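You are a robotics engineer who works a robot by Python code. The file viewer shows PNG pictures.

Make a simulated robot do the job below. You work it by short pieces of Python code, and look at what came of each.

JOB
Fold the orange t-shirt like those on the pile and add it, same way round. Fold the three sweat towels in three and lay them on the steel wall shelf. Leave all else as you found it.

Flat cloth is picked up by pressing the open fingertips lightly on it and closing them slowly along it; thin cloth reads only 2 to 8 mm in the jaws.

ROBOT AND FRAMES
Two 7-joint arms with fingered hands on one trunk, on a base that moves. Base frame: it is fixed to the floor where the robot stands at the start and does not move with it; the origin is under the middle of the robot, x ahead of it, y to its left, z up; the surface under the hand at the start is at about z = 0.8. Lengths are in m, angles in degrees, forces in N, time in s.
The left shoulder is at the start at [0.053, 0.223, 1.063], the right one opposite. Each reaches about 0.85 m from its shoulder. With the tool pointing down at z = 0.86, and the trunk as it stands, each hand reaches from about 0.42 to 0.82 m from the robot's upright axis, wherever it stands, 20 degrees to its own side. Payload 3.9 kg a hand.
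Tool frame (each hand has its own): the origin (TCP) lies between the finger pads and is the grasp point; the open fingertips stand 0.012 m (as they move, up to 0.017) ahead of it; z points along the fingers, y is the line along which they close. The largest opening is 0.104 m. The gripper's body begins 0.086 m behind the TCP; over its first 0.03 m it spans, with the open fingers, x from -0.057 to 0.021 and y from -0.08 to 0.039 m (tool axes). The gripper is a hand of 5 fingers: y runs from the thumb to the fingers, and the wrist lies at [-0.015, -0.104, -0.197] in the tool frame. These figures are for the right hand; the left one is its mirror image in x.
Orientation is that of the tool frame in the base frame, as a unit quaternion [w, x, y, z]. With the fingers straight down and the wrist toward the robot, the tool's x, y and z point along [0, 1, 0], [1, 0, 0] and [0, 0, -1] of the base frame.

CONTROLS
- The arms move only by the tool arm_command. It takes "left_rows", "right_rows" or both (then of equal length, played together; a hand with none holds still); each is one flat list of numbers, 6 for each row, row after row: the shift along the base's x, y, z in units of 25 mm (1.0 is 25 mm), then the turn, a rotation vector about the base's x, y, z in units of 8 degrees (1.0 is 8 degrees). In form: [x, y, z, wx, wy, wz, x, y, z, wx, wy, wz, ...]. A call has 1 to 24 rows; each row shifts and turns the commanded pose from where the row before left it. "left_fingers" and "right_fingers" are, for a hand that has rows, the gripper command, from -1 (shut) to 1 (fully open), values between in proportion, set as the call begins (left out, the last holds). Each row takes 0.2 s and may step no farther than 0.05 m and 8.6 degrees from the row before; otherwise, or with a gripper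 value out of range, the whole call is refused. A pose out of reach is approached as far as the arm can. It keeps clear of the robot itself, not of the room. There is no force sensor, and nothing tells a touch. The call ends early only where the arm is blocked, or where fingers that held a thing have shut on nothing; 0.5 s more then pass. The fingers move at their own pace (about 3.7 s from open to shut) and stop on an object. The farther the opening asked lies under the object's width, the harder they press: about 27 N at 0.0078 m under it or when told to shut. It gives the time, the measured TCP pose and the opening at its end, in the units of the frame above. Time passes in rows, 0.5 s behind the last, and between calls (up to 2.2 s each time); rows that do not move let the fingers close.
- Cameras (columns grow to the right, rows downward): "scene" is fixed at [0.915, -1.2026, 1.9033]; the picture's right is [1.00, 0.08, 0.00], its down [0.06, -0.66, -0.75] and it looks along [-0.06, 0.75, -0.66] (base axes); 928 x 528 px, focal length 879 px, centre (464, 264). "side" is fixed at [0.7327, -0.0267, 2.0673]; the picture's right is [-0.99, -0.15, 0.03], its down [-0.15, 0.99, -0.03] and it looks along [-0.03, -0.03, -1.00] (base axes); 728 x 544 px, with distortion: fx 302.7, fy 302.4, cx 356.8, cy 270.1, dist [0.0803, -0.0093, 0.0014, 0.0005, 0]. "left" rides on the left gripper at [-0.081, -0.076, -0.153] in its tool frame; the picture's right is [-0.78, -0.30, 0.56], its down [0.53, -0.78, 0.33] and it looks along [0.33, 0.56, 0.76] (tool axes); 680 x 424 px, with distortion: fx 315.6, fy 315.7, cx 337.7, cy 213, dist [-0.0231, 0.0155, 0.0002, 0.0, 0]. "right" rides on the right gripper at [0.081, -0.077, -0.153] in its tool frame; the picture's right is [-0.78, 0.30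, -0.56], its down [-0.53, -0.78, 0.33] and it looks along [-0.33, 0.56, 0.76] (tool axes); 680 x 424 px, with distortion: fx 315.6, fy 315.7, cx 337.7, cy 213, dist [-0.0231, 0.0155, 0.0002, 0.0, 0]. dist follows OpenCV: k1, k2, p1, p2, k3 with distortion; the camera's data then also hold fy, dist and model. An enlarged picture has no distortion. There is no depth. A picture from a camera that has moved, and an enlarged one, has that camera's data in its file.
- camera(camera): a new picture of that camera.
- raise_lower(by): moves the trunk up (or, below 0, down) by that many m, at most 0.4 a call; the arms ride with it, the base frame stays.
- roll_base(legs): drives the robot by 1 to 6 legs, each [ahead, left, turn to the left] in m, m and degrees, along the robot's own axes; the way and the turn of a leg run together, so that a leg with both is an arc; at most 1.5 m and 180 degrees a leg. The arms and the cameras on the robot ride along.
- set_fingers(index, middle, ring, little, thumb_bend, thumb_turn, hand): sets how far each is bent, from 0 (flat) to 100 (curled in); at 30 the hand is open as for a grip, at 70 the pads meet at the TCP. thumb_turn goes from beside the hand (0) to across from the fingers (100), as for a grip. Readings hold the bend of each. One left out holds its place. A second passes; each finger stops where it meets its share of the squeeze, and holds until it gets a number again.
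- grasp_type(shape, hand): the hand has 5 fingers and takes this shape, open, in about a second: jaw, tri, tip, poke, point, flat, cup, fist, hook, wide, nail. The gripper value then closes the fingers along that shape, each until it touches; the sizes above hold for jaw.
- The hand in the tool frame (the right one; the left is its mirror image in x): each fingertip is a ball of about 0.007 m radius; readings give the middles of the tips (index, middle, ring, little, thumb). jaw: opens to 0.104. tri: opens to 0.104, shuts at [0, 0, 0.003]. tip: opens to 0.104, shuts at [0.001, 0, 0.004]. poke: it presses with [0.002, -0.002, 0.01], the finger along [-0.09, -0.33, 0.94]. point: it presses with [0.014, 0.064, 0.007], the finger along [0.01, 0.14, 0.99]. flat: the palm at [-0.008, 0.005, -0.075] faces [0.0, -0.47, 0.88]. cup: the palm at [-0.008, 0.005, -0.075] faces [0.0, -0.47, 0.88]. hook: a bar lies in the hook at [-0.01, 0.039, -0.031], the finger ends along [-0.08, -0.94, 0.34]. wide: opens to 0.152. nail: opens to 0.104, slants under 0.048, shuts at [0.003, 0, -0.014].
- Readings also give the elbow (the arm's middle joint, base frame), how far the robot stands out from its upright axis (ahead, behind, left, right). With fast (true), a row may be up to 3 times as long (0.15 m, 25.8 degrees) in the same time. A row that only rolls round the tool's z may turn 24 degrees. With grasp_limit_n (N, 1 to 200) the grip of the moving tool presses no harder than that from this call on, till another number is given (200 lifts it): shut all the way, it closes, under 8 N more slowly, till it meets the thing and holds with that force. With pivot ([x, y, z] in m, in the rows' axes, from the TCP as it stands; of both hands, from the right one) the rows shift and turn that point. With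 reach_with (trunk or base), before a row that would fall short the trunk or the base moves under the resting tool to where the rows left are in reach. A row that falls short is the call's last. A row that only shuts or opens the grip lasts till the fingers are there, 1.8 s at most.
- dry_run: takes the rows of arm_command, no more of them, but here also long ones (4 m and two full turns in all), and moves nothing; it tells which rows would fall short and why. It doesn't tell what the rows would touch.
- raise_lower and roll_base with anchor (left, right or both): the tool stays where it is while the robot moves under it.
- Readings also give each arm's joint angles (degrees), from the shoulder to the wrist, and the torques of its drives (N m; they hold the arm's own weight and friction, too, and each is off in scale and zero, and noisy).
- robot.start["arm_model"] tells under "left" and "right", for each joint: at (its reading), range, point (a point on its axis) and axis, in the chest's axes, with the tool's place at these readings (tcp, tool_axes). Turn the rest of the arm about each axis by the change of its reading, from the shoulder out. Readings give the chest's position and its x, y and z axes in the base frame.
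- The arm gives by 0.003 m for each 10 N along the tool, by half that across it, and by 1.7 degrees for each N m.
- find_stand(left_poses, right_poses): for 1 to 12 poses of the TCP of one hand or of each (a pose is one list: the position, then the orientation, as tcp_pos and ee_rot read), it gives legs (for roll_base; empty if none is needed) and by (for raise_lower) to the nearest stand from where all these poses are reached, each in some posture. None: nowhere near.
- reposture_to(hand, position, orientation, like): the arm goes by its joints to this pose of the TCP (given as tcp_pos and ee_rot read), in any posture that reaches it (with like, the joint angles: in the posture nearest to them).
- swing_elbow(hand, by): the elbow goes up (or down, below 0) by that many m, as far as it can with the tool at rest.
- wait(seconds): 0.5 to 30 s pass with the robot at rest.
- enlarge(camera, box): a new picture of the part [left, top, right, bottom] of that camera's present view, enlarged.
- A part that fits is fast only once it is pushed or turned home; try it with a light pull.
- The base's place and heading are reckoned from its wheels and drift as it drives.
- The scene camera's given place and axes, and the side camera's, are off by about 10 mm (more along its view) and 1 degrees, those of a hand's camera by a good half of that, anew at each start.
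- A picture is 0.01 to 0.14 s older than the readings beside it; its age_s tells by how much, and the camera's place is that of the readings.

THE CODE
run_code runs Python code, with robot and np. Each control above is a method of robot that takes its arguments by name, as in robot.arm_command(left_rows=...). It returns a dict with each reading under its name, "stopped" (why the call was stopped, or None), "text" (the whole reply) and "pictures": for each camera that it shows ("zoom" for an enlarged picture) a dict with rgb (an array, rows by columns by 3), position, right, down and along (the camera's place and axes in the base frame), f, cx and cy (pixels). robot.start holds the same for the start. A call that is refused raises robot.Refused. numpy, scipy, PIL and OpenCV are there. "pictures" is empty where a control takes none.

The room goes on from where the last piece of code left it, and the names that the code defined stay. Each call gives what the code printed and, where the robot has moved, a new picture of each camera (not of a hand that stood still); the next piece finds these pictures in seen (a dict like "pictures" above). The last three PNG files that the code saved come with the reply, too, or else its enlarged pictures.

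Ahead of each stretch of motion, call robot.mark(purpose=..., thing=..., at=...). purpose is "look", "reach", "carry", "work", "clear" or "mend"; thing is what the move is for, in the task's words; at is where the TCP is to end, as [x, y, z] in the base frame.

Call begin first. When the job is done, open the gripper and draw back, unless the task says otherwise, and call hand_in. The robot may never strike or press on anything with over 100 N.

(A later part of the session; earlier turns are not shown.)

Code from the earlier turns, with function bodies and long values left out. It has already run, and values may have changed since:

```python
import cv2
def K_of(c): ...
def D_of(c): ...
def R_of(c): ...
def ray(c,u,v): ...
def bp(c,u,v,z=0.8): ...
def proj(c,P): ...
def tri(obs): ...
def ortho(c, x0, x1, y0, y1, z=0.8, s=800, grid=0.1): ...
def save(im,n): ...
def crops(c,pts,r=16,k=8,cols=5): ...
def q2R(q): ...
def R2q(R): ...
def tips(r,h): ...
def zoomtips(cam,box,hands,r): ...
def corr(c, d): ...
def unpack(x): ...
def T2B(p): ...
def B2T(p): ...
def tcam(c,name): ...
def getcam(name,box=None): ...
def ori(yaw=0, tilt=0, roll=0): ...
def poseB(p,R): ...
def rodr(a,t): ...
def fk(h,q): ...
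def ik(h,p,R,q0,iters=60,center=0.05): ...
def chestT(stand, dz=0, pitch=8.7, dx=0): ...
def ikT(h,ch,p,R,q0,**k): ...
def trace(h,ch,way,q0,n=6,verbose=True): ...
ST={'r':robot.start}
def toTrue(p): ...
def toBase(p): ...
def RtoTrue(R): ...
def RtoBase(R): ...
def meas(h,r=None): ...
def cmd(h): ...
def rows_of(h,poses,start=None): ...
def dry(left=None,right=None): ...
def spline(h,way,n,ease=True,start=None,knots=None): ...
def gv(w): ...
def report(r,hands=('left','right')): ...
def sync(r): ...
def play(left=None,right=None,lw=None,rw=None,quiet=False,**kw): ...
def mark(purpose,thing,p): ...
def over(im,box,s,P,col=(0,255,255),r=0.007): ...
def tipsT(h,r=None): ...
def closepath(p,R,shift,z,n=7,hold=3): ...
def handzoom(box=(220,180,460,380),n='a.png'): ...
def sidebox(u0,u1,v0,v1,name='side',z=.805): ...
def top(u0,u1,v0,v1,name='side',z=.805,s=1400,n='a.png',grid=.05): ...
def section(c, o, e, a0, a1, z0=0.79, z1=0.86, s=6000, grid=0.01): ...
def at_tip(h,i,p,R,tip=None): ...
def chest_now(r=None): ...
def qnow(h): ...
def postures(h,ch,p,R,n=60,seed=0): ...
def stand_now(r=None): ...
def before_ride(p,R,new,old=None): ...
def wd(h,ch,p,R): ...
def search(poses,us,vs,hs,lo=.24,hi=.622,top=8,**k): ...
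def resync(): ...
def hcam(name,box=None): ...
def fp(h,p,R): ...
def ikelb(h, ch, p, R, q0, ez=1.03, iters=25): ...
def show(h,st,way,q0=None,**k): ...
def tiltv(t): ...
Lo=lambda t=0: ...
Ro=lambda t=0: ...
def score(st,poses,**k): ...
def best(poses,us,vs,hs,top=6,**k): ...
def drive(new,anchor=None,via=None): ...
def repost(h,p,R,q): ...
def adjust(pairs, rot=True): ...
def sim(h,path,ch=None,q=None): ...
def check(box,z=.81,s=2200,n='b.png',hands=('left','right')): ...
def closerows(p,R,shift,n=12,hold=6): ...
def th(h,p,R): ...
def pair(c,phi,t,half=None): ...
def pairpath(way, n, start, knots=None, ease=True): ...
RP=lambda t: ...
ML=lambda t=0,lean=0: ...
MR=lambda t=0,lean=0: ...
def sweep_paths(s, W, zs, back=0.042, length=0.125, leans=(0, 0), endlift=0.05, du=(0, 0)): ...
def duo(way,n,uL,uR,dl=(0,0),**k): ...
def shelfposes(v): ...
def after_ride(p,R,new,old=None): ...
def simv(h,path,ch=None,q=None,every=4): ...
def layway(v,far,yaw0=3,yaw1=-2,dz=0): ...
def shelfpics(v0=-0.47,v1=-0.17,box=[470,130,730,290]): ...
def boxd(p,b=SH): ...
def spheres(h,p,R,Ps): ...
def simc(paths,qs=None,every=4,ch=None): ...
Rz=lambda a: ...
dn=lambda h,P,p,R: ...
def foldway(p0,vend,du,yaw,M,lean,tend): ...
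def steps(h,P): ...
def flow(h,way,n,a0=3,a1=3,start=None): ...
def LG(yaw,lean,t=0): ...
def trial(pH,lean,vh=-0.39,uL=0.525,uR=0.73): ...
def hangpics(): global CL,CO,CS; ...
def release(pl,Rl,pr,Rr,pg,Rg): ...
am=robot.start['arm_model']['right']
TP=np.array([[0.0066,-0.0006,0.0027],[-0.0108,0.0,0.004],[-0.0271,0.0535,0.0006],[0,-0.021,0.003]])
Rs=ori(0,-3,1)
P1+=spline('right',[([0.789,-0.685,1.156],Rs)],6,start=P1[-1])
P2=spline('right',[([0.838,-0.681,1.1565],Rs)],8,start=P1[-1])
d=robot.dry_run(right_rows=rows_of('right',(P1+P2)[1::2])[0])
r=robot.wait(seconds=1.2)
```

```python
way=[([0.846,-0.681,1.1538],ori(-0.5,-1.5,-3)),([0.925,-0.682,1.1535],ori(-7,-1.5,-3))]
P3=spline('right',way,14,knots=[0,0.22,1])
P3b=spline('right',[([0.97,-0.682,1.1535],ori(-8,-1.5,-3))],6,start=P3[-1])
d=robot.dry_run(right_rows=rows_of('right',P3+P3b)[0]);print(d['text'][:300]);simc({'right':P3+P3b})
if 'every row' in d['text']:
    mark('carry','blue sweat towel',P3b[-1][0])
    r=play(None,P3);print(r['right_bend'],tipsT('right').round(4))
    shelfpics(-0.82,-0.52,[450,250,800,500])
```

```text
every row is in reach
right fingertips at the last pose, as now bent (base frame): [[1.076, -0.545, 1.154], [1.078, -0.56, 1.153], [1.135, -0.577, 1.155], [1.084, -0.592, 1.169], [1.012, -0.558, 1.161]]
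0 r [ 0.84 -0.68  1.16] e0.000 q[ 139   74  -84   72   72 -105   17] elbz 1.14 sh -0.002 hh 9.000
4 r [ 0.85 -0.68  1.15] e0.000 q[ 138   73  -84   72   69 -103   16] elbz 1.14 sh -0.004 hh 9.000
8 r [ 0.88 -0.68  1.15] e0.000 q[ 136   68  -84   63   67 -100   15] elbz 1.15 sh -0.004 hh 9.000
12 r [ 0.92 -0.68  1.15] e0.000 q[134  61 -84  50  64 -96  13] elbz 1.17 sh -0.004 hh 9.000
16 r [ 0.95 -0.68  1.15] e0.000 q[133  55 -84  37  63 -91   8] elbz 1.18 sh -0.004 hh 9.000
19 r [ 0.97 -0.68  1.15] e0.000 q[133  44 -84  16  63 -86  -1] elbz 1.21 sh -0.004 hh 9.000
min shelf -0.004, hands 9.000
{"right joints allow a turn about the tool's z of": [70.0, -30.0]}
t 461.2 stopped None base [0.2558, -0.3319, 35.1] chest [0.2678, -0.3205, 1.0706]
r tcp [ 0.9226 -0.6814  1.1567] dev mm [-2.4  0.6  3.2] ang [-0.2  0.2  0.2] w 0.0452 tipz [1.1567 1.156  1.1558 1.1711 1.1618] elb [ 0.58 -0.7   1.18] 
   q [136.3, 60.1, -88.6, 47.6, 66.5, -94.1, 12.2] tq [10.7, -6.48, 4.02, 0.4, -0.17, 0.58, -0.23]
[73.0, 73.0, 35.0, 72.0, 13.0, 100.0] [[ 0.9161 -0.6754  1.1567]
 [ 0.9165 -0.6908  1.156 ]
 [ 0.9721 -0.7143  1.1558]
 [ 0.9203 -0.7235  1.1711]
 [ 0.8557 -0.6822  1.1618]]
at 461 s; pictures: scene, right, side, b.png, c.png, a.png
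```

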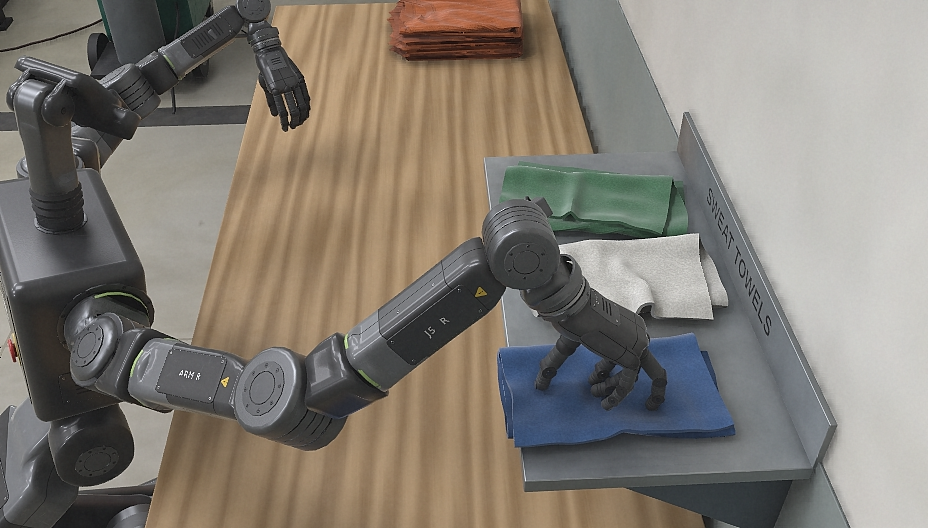

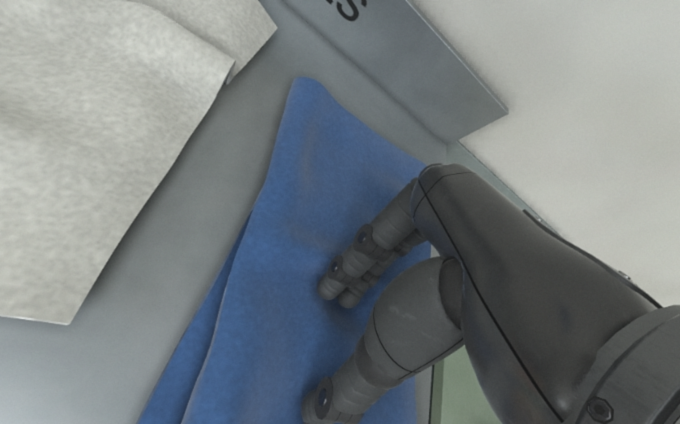

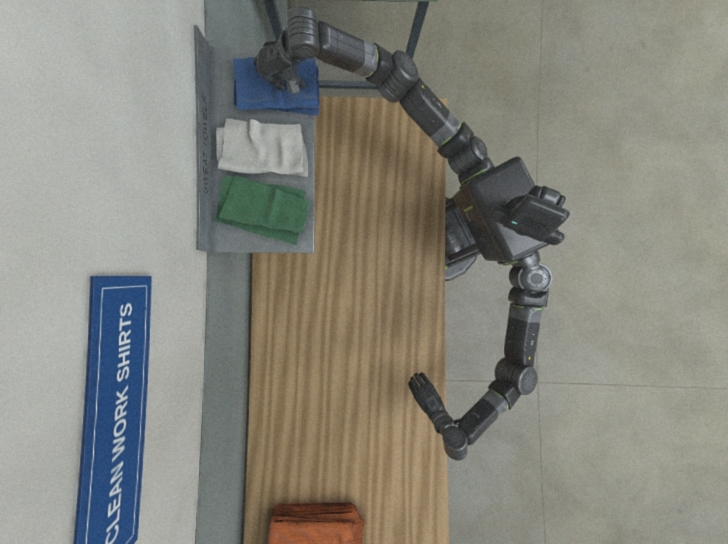

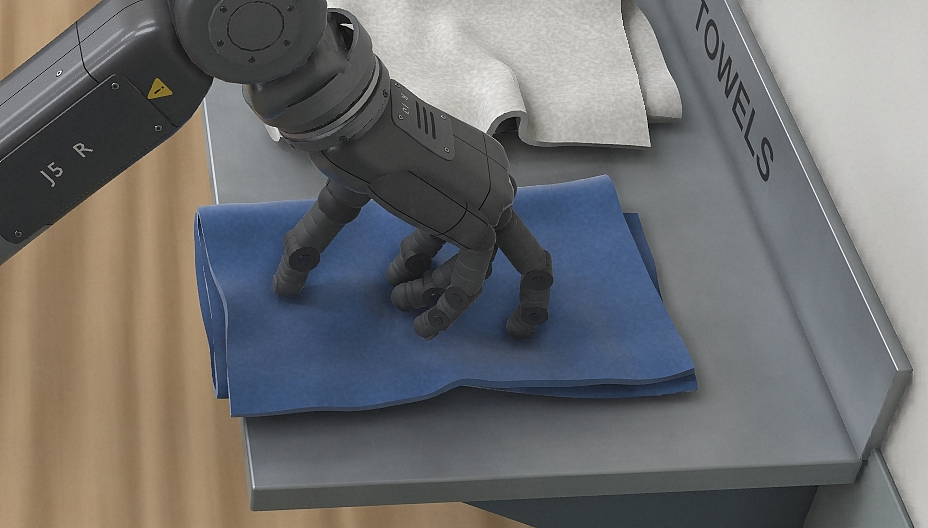

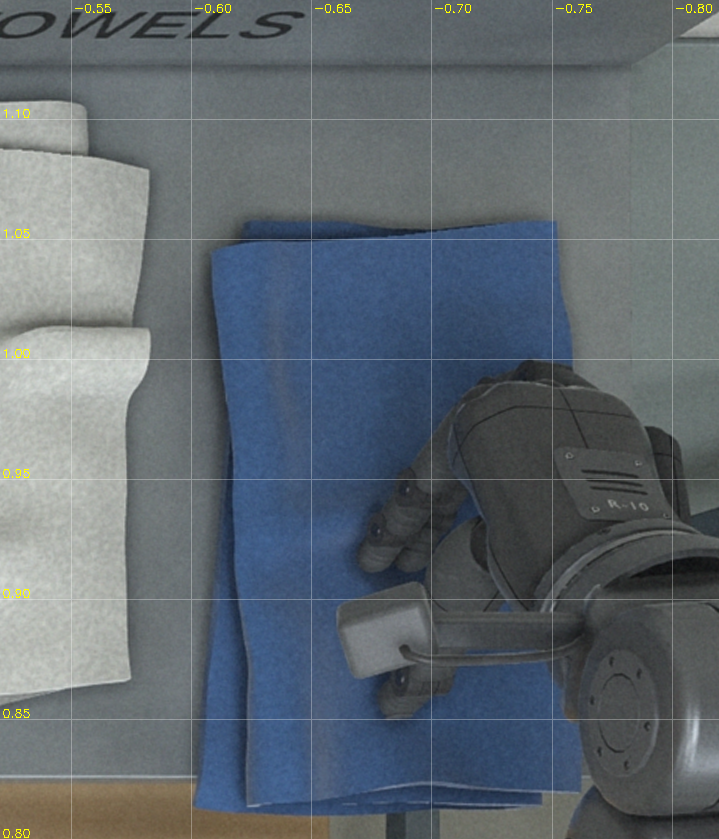

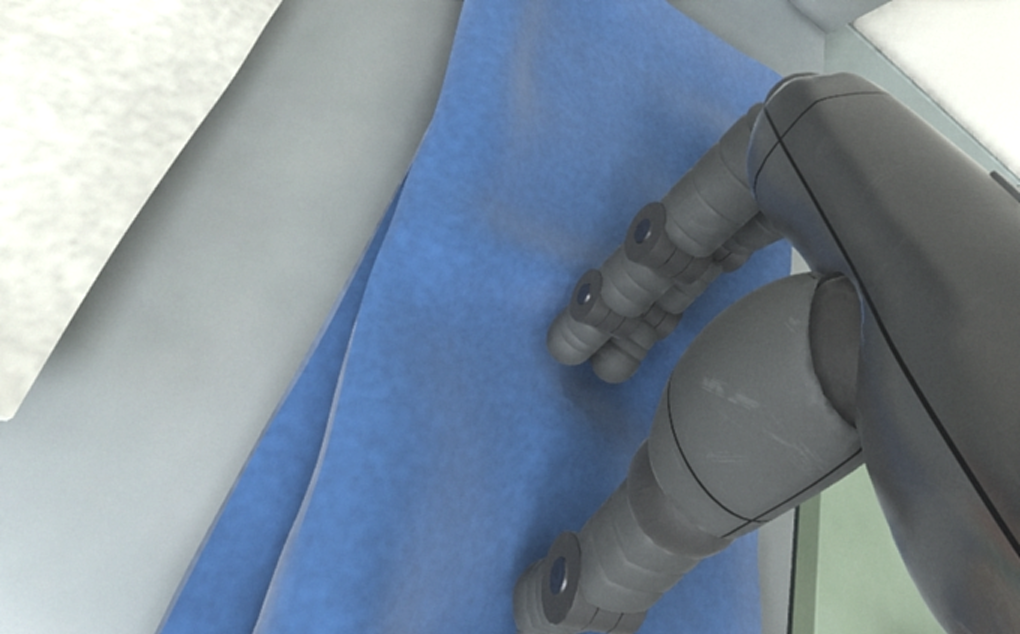

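```python
P4=spline('right',[([0.963,-0.681,1.1535],ori(-7.5,-1.5,-3))],7)
P5=spline('right',[([0.9615,-0.681,1.168],ori(-7.5,0.5,-2)),([0.95,-0.68,1.195],ori(-7,6,-1))],5,start=P4[-1])
P6=flow('right',[([0.915,-0.675,1.23],ori(-5,14)),([0.82,-0.655,1.245],ori(0,24)),([0.72,-0.62,1.21],ori(6,32)),([0.665,-0.58,1.14],ori(10,36))],16,a0=2,a1=3,start=P5[-1])
simc({'right':P4+P5+P6},every=3);print(steps('right',P4+P5+P6))
d=robot.dry_run(right_rows=rows_of('right',P4+P5+P6[1::2])[0]);print(d['text'][:300])
if 'every row' in d['text']:
    mark('carry','blue sweat towel',P4[-1][0]);r=play(None,P4)
    mark('clear','blue sweat towel',P6[-1][0]);r=play(None,P5)
    r=play(None,P6,rw=0.104,grasp_limit_n=200)
    shelfpics(-0.82,-0.17,[470,140,840,500])
```

```text
0 r [ 0.93 -0.68  1.15] e0.000 q[135  59 -88  46  66 -93  12] elbz 1.18 sh -0.004 hh 9.000
3 r [ 0.95 -0.68  1.15] e0.000 q[134  55 -88  37  66 -90   8] elbz 1.18 sh -0.004 hh 9.000
6 r [ 0.96 -0.68  1.15] e0.000 q[133  49 -87  25  66 -87   4] elbz 1.20 sh -0.004 hh 9.000
9 r [ 0.96 -0.68  1.18] e0.000 q[136  52 -86  32  64 -87   7] elbz 1.20 sh 0.024 hh 9.000
12 r [ 0.94 -0.68  1.2 ] e0.000 q[138  57 -84  44  63 -88  11] elbz 1.19 sh 0.045 hh 9.000
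15 r [ 0.89 -0.67  1.24] e0.000 q[141  70 -81  71  62 -92  20] elbz 1.16 sh 0.079 hh 9.000
18 r [ 0.81 -0.65  1.24] e0.000 q[143  80 -76  95  65 -96  26] elbz 1.12 sh 0.088 hh 9.000
21 r [ 0.74 -0.63  1.22] e0.000 q[143  90 -71 115  70 -97  33] elbz 1.08 sh 0.100 hh 9.000
24 r [ 0.68 -0.6   1.17] e0.000 q[141 101 -68 134  75 -92  41] elbz 1.04 sh 0.123 hh 9.000
27 r [ 0.66 -0.58  1.14] e0.000 q[139 106 -68 142  75 -88  44] elbz 1.02 sh 0.134 hh 9.000
min shelf -0.004, hands 9.000
(np.float64(0.02727016653339095), np.float64(4.394952495674071))
every row is in reach
right fingertips at the last pose, as now bent (base frame): [[0.759, -0.488, 1.137], [0.765, -0.501, 1.138], [0.815, -0.503, 1.173], [0.774, -0.533, 1.152], [0.716, -0.516, 1.105]]
{"right joints allow a turn about the tool's z of": [40.0, -10.0]}
t 463.0 stopped None base [0.2558, -0.3319, 35.1] chest [0.2681, -0.3203, 1.0706]
r tcp [ 0.96   -0.6802  1.1568] dev mm [-3.   0.8  3.3] ang [-0.3  0.1  0.1] w 0.0455 tipz [1.1568 1.1561 1.156  1.1713 1.1618] elb [ 0.6  -0.65  1.2 ] 
   q [134.0, 49.1, -88.1, 25.4, 66.0, -87.8, 3.3] tq [12.53, -6.24, 3.45, 1.14, -0.18, 0.7, -0.24]
{"right joints allow a turn about the tool's z of": [50.0, -20.0]}
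t 465.1 stopped None base [0.2558, -0.3319, 35.1] chest [0.2688, -0.3207, 1.0706]
r tcp [ 0.949  -0.6803  1.1963] dev mm [-1.  -0.3  1.3] ang [-0.1  0.1  0.1] w 0.0455 tipz [1.195  1.1937 1.2031 1.2094 1.1925] elb [ 0.59 -0.68  1.19] 
   q [137.7, 55.8, -85.9, 40.0, 64.1, -88.0, 9.4] tq [12.64, -7.12, 4.74, 1.11, -0.3, 0.79, -0.23]
{"right joints allow a turn about the tool's z of": [10.0, -130.0]}
t 468.8 stopped None base [0.2558, -0.3319, 35.1] chest [0.2673, -0.3212, 1.0706]
r tcp [ 0.6628 -0.5803  1.1421] dev mm [-2.2 -0.3  2.1] ang [ 0.2 -0.3 -0.3] w 0.0983 tipz [1.1736 1.1737 1.177  1.1884 1.1056] elb [ 0.43 -0.83  1.02] 
   q [146.9, 105.6, -74.1, 141.6, 75.0, -90.6, 43.4] tq [2.55, -7.86, 4.33, -3.95, -0.79, 0.95, -0.25]
at 469 s; pictures: scene, right, side, b.png, c.png, a.png
```

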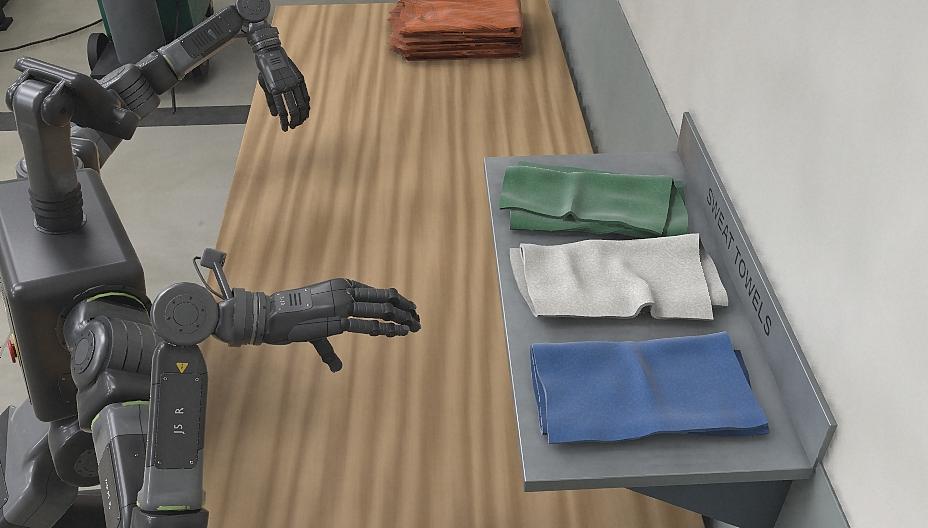

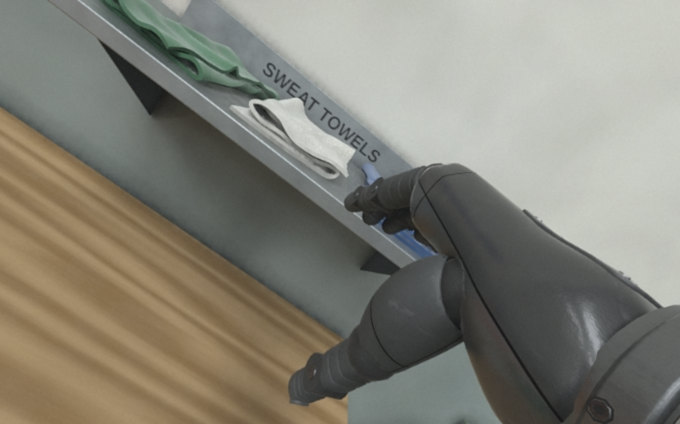

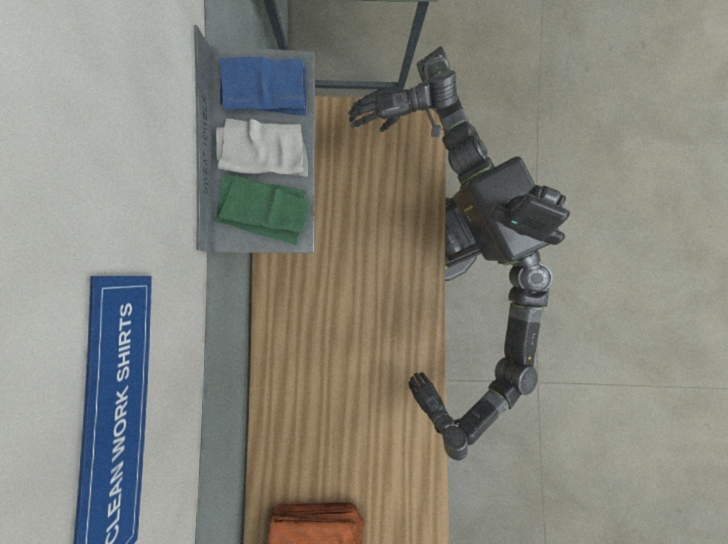

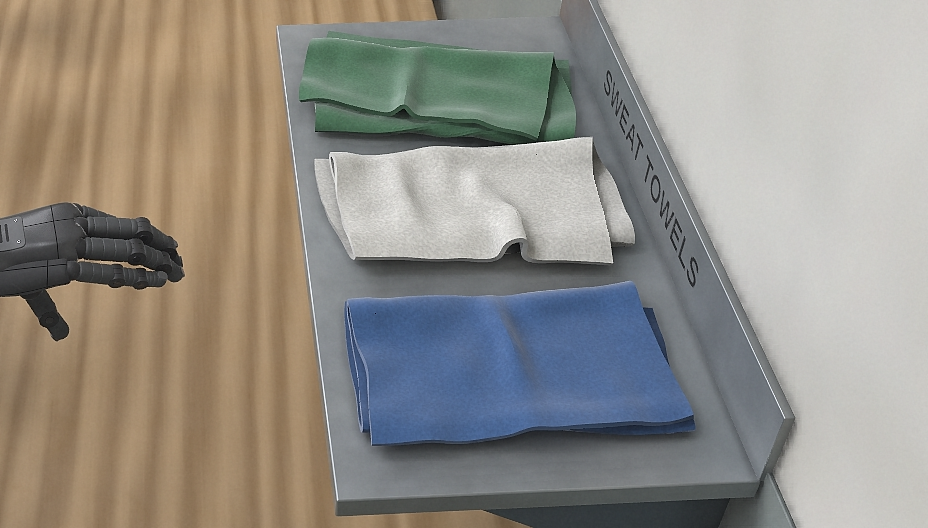

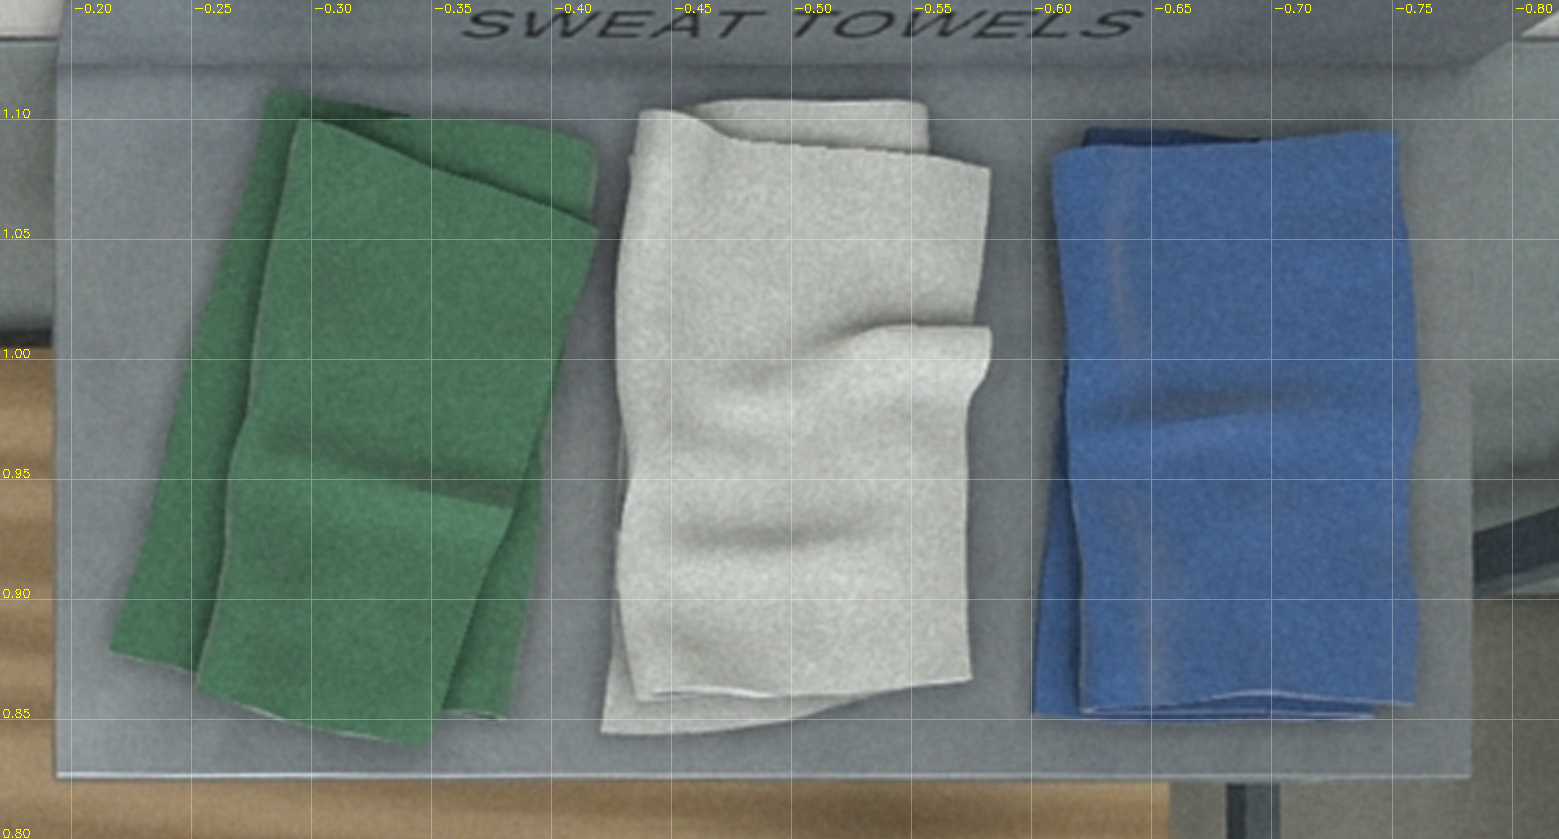

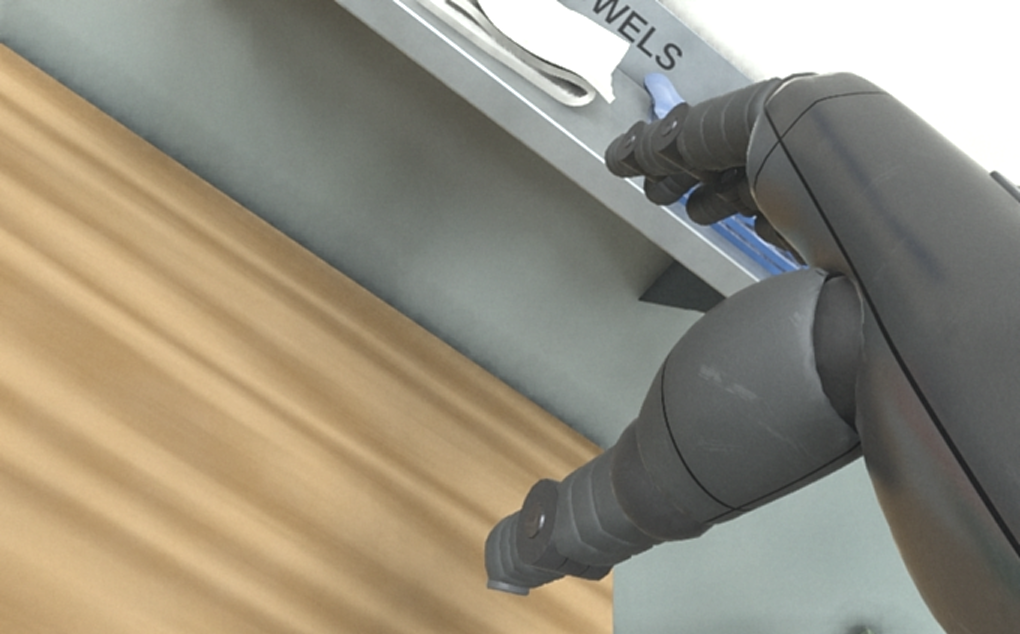

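```python
cS=getcam('side',sidebox(0.8,1.15,-0.82,-0.17,'side',1.146))
s=2400;im=ortho(cS,0.8,1.15,-0.82,-0.17,z=1.146,s=s,grid=10)
f=cv2.GaussianBlur(np.asarray(im),(0,0),1.5).astype(float);R_,G_,B_=f[...,0],f[...,1],f[...,2]
M={'green':(G_-R_>22)&(G_-B_>8),'blue':(B_-R_>35),'grey':(R_>150)&(np.abs(R_-B_)<22)&(R_>B_-2)}
out=np.ascontiguousarray(im).copy()
for k,m in M.items():
    m=cv2.morphologyEx(m.astype(np.uint8),cv2.MORPH_OPEN,np.ones((7,7)));m=cv2.morphologyEx(m,cv2.MORPH_CLOSE,np.ones((25,25)))
    c=max(cv2.findContours(m,cv2.RETR_EXTERNAL,cv2.CHAIN_APPROX_NONE)[0],key=cv2.contourArea);rc=cv2.minAreaRect(c)
    print(k,'rect',np.round(np.array(rc[1])/s,3),'ang',round(rc[2],1),'area',round(cv2.contourArea(c)/s/s,4),'fill',round(cv2.contourArea(c)/rc[1][0]/rc[1][1],2))
    cv2.drawContours(out,[c,cv2.boxPoints(rc).astype(int)],-1,(255,0,0),1)
save(out,'c.png')
now=robot.camera(camera='side')['pictures']['side']['rgb'];now2=robot.camera(camera='scene')['pictures']['scene']['rgb']
save(np.hstack([robot.start['pictures']['side']['rgb'],now]),'a.png')
save(np.vstack([robot.start['pictures']['scene']['rgb'],now2]),'b.png')
```

```text
green rect [0.168 0.264] ang 10.6 area 0.0385 fill 0.87
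blue rect [0.16  0.248] ang 0.5 area 0.0362 fill 0.91
grey rect [0.156 0.266] ang 2.1 area 0.0357 fill 0.86
at 469 s; pictures: c.png, a.png, b.png
```

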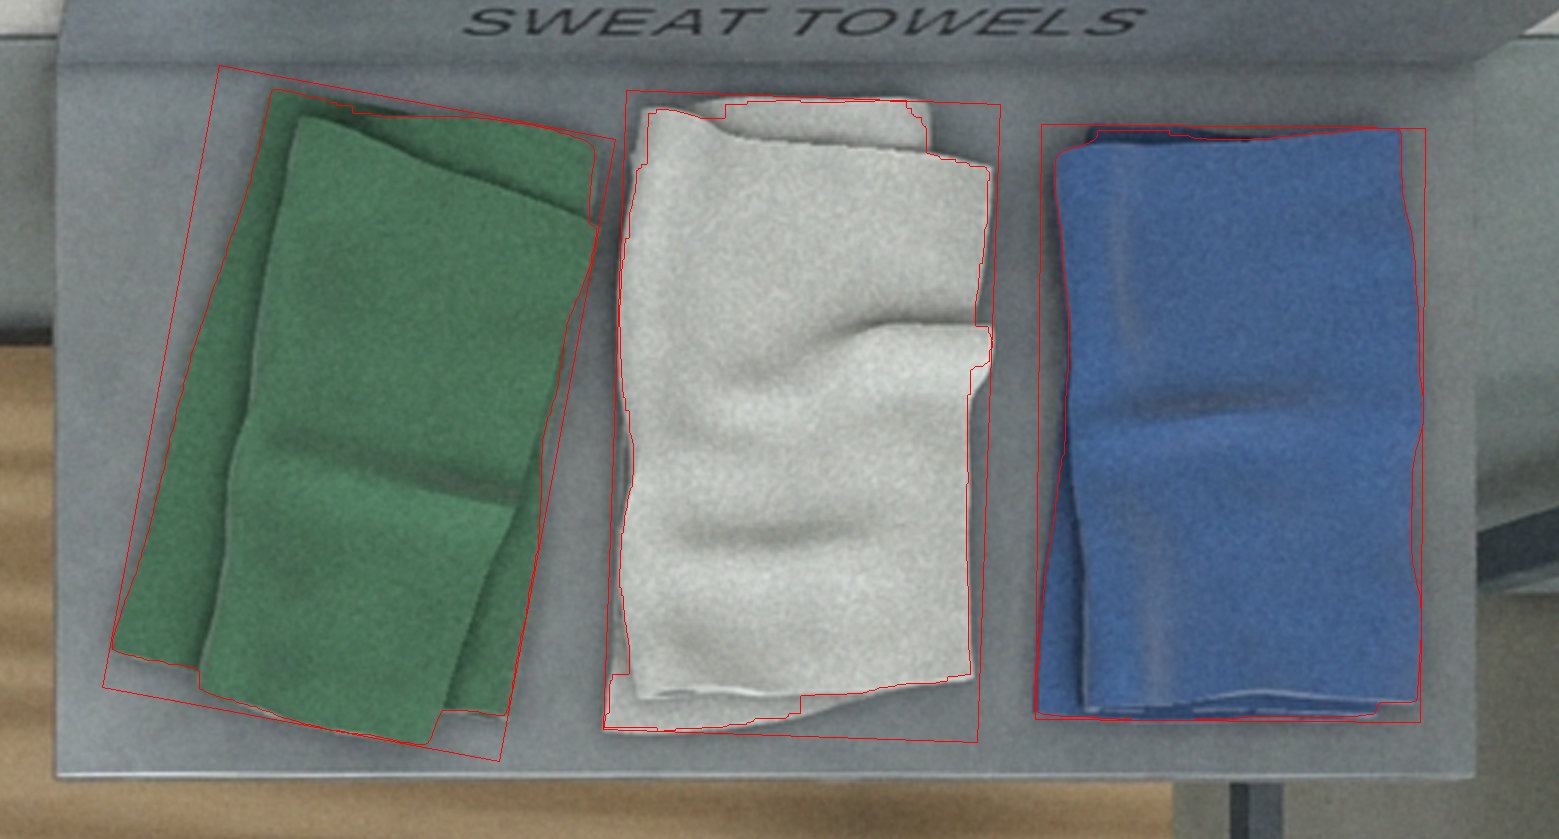

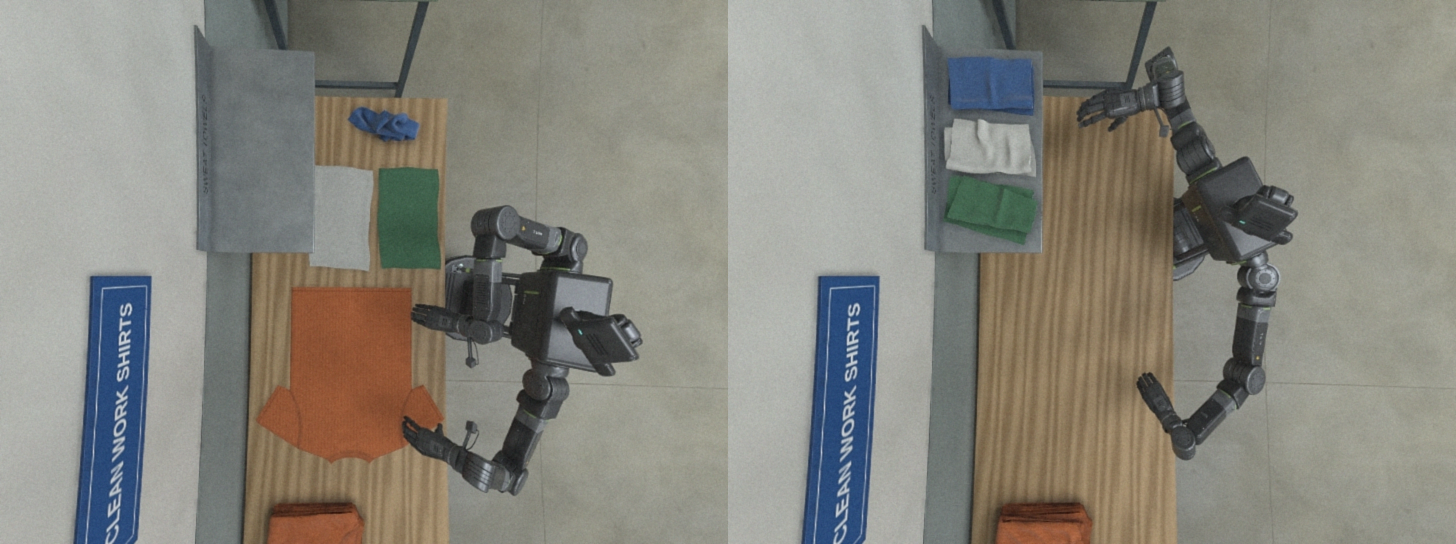

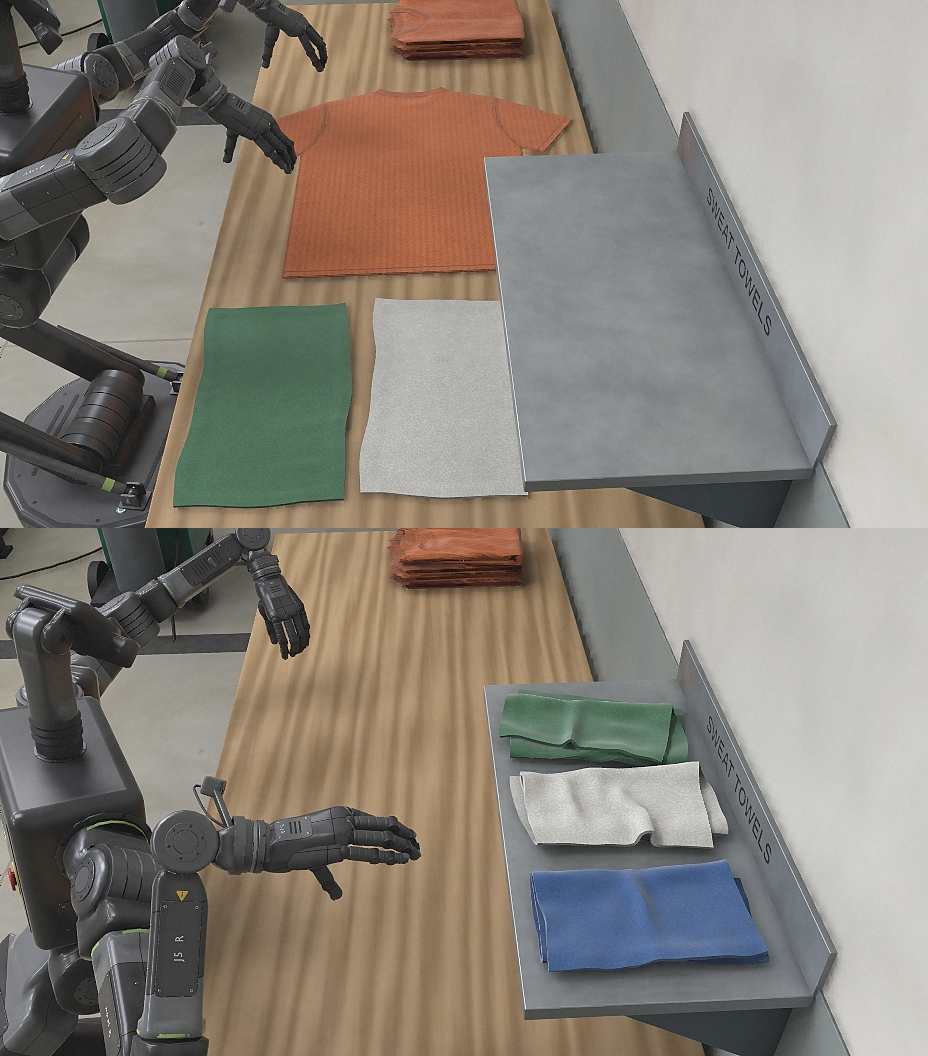

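```python
a=robot.enlarge(camera='scene',box=[370,0,550,80])['pictures']['zoom']['rgb'];save(a,'a.png')
b=robot.enlarge(camera='side',box=[255,485,375,544])['pictures']['zoom']['rgb'];save(b,'b.png')
print(ST['r']['left_gripper_width'],ST['r']['right_gripper_width'],meas('left')[0].round(3),meas('right')[0].round(3))
```

```text
0.0499 0.0983 [0.439 0.268 0.941] [ 0.663 -0.58   1.142]
at 469 s; pictures: a.png, b.png
```

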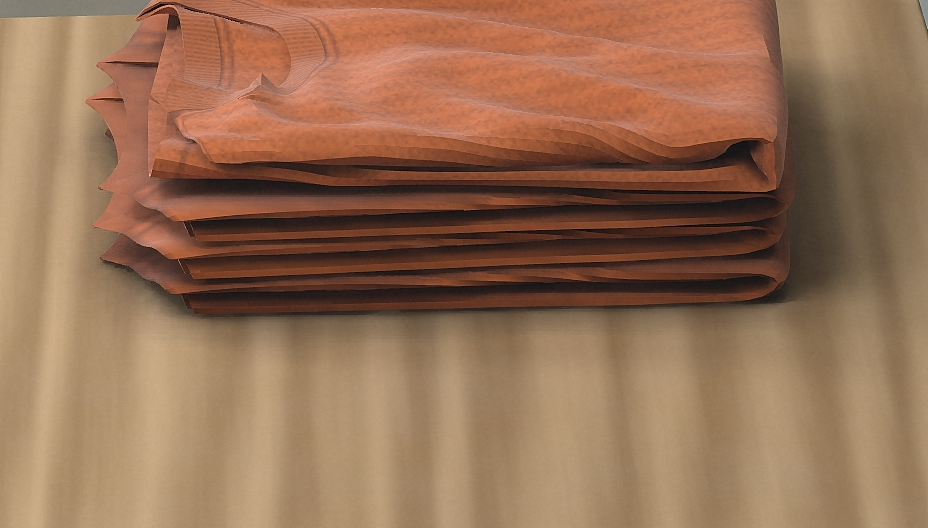

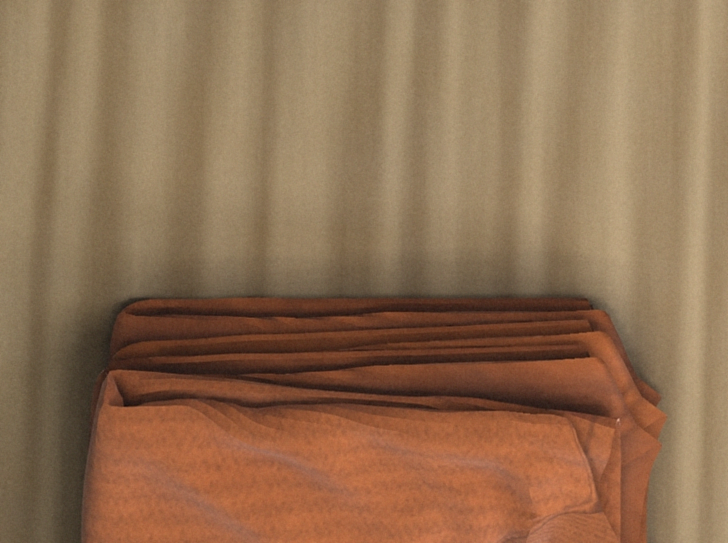

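Request:
hand_in()

```text
Handed in.
```

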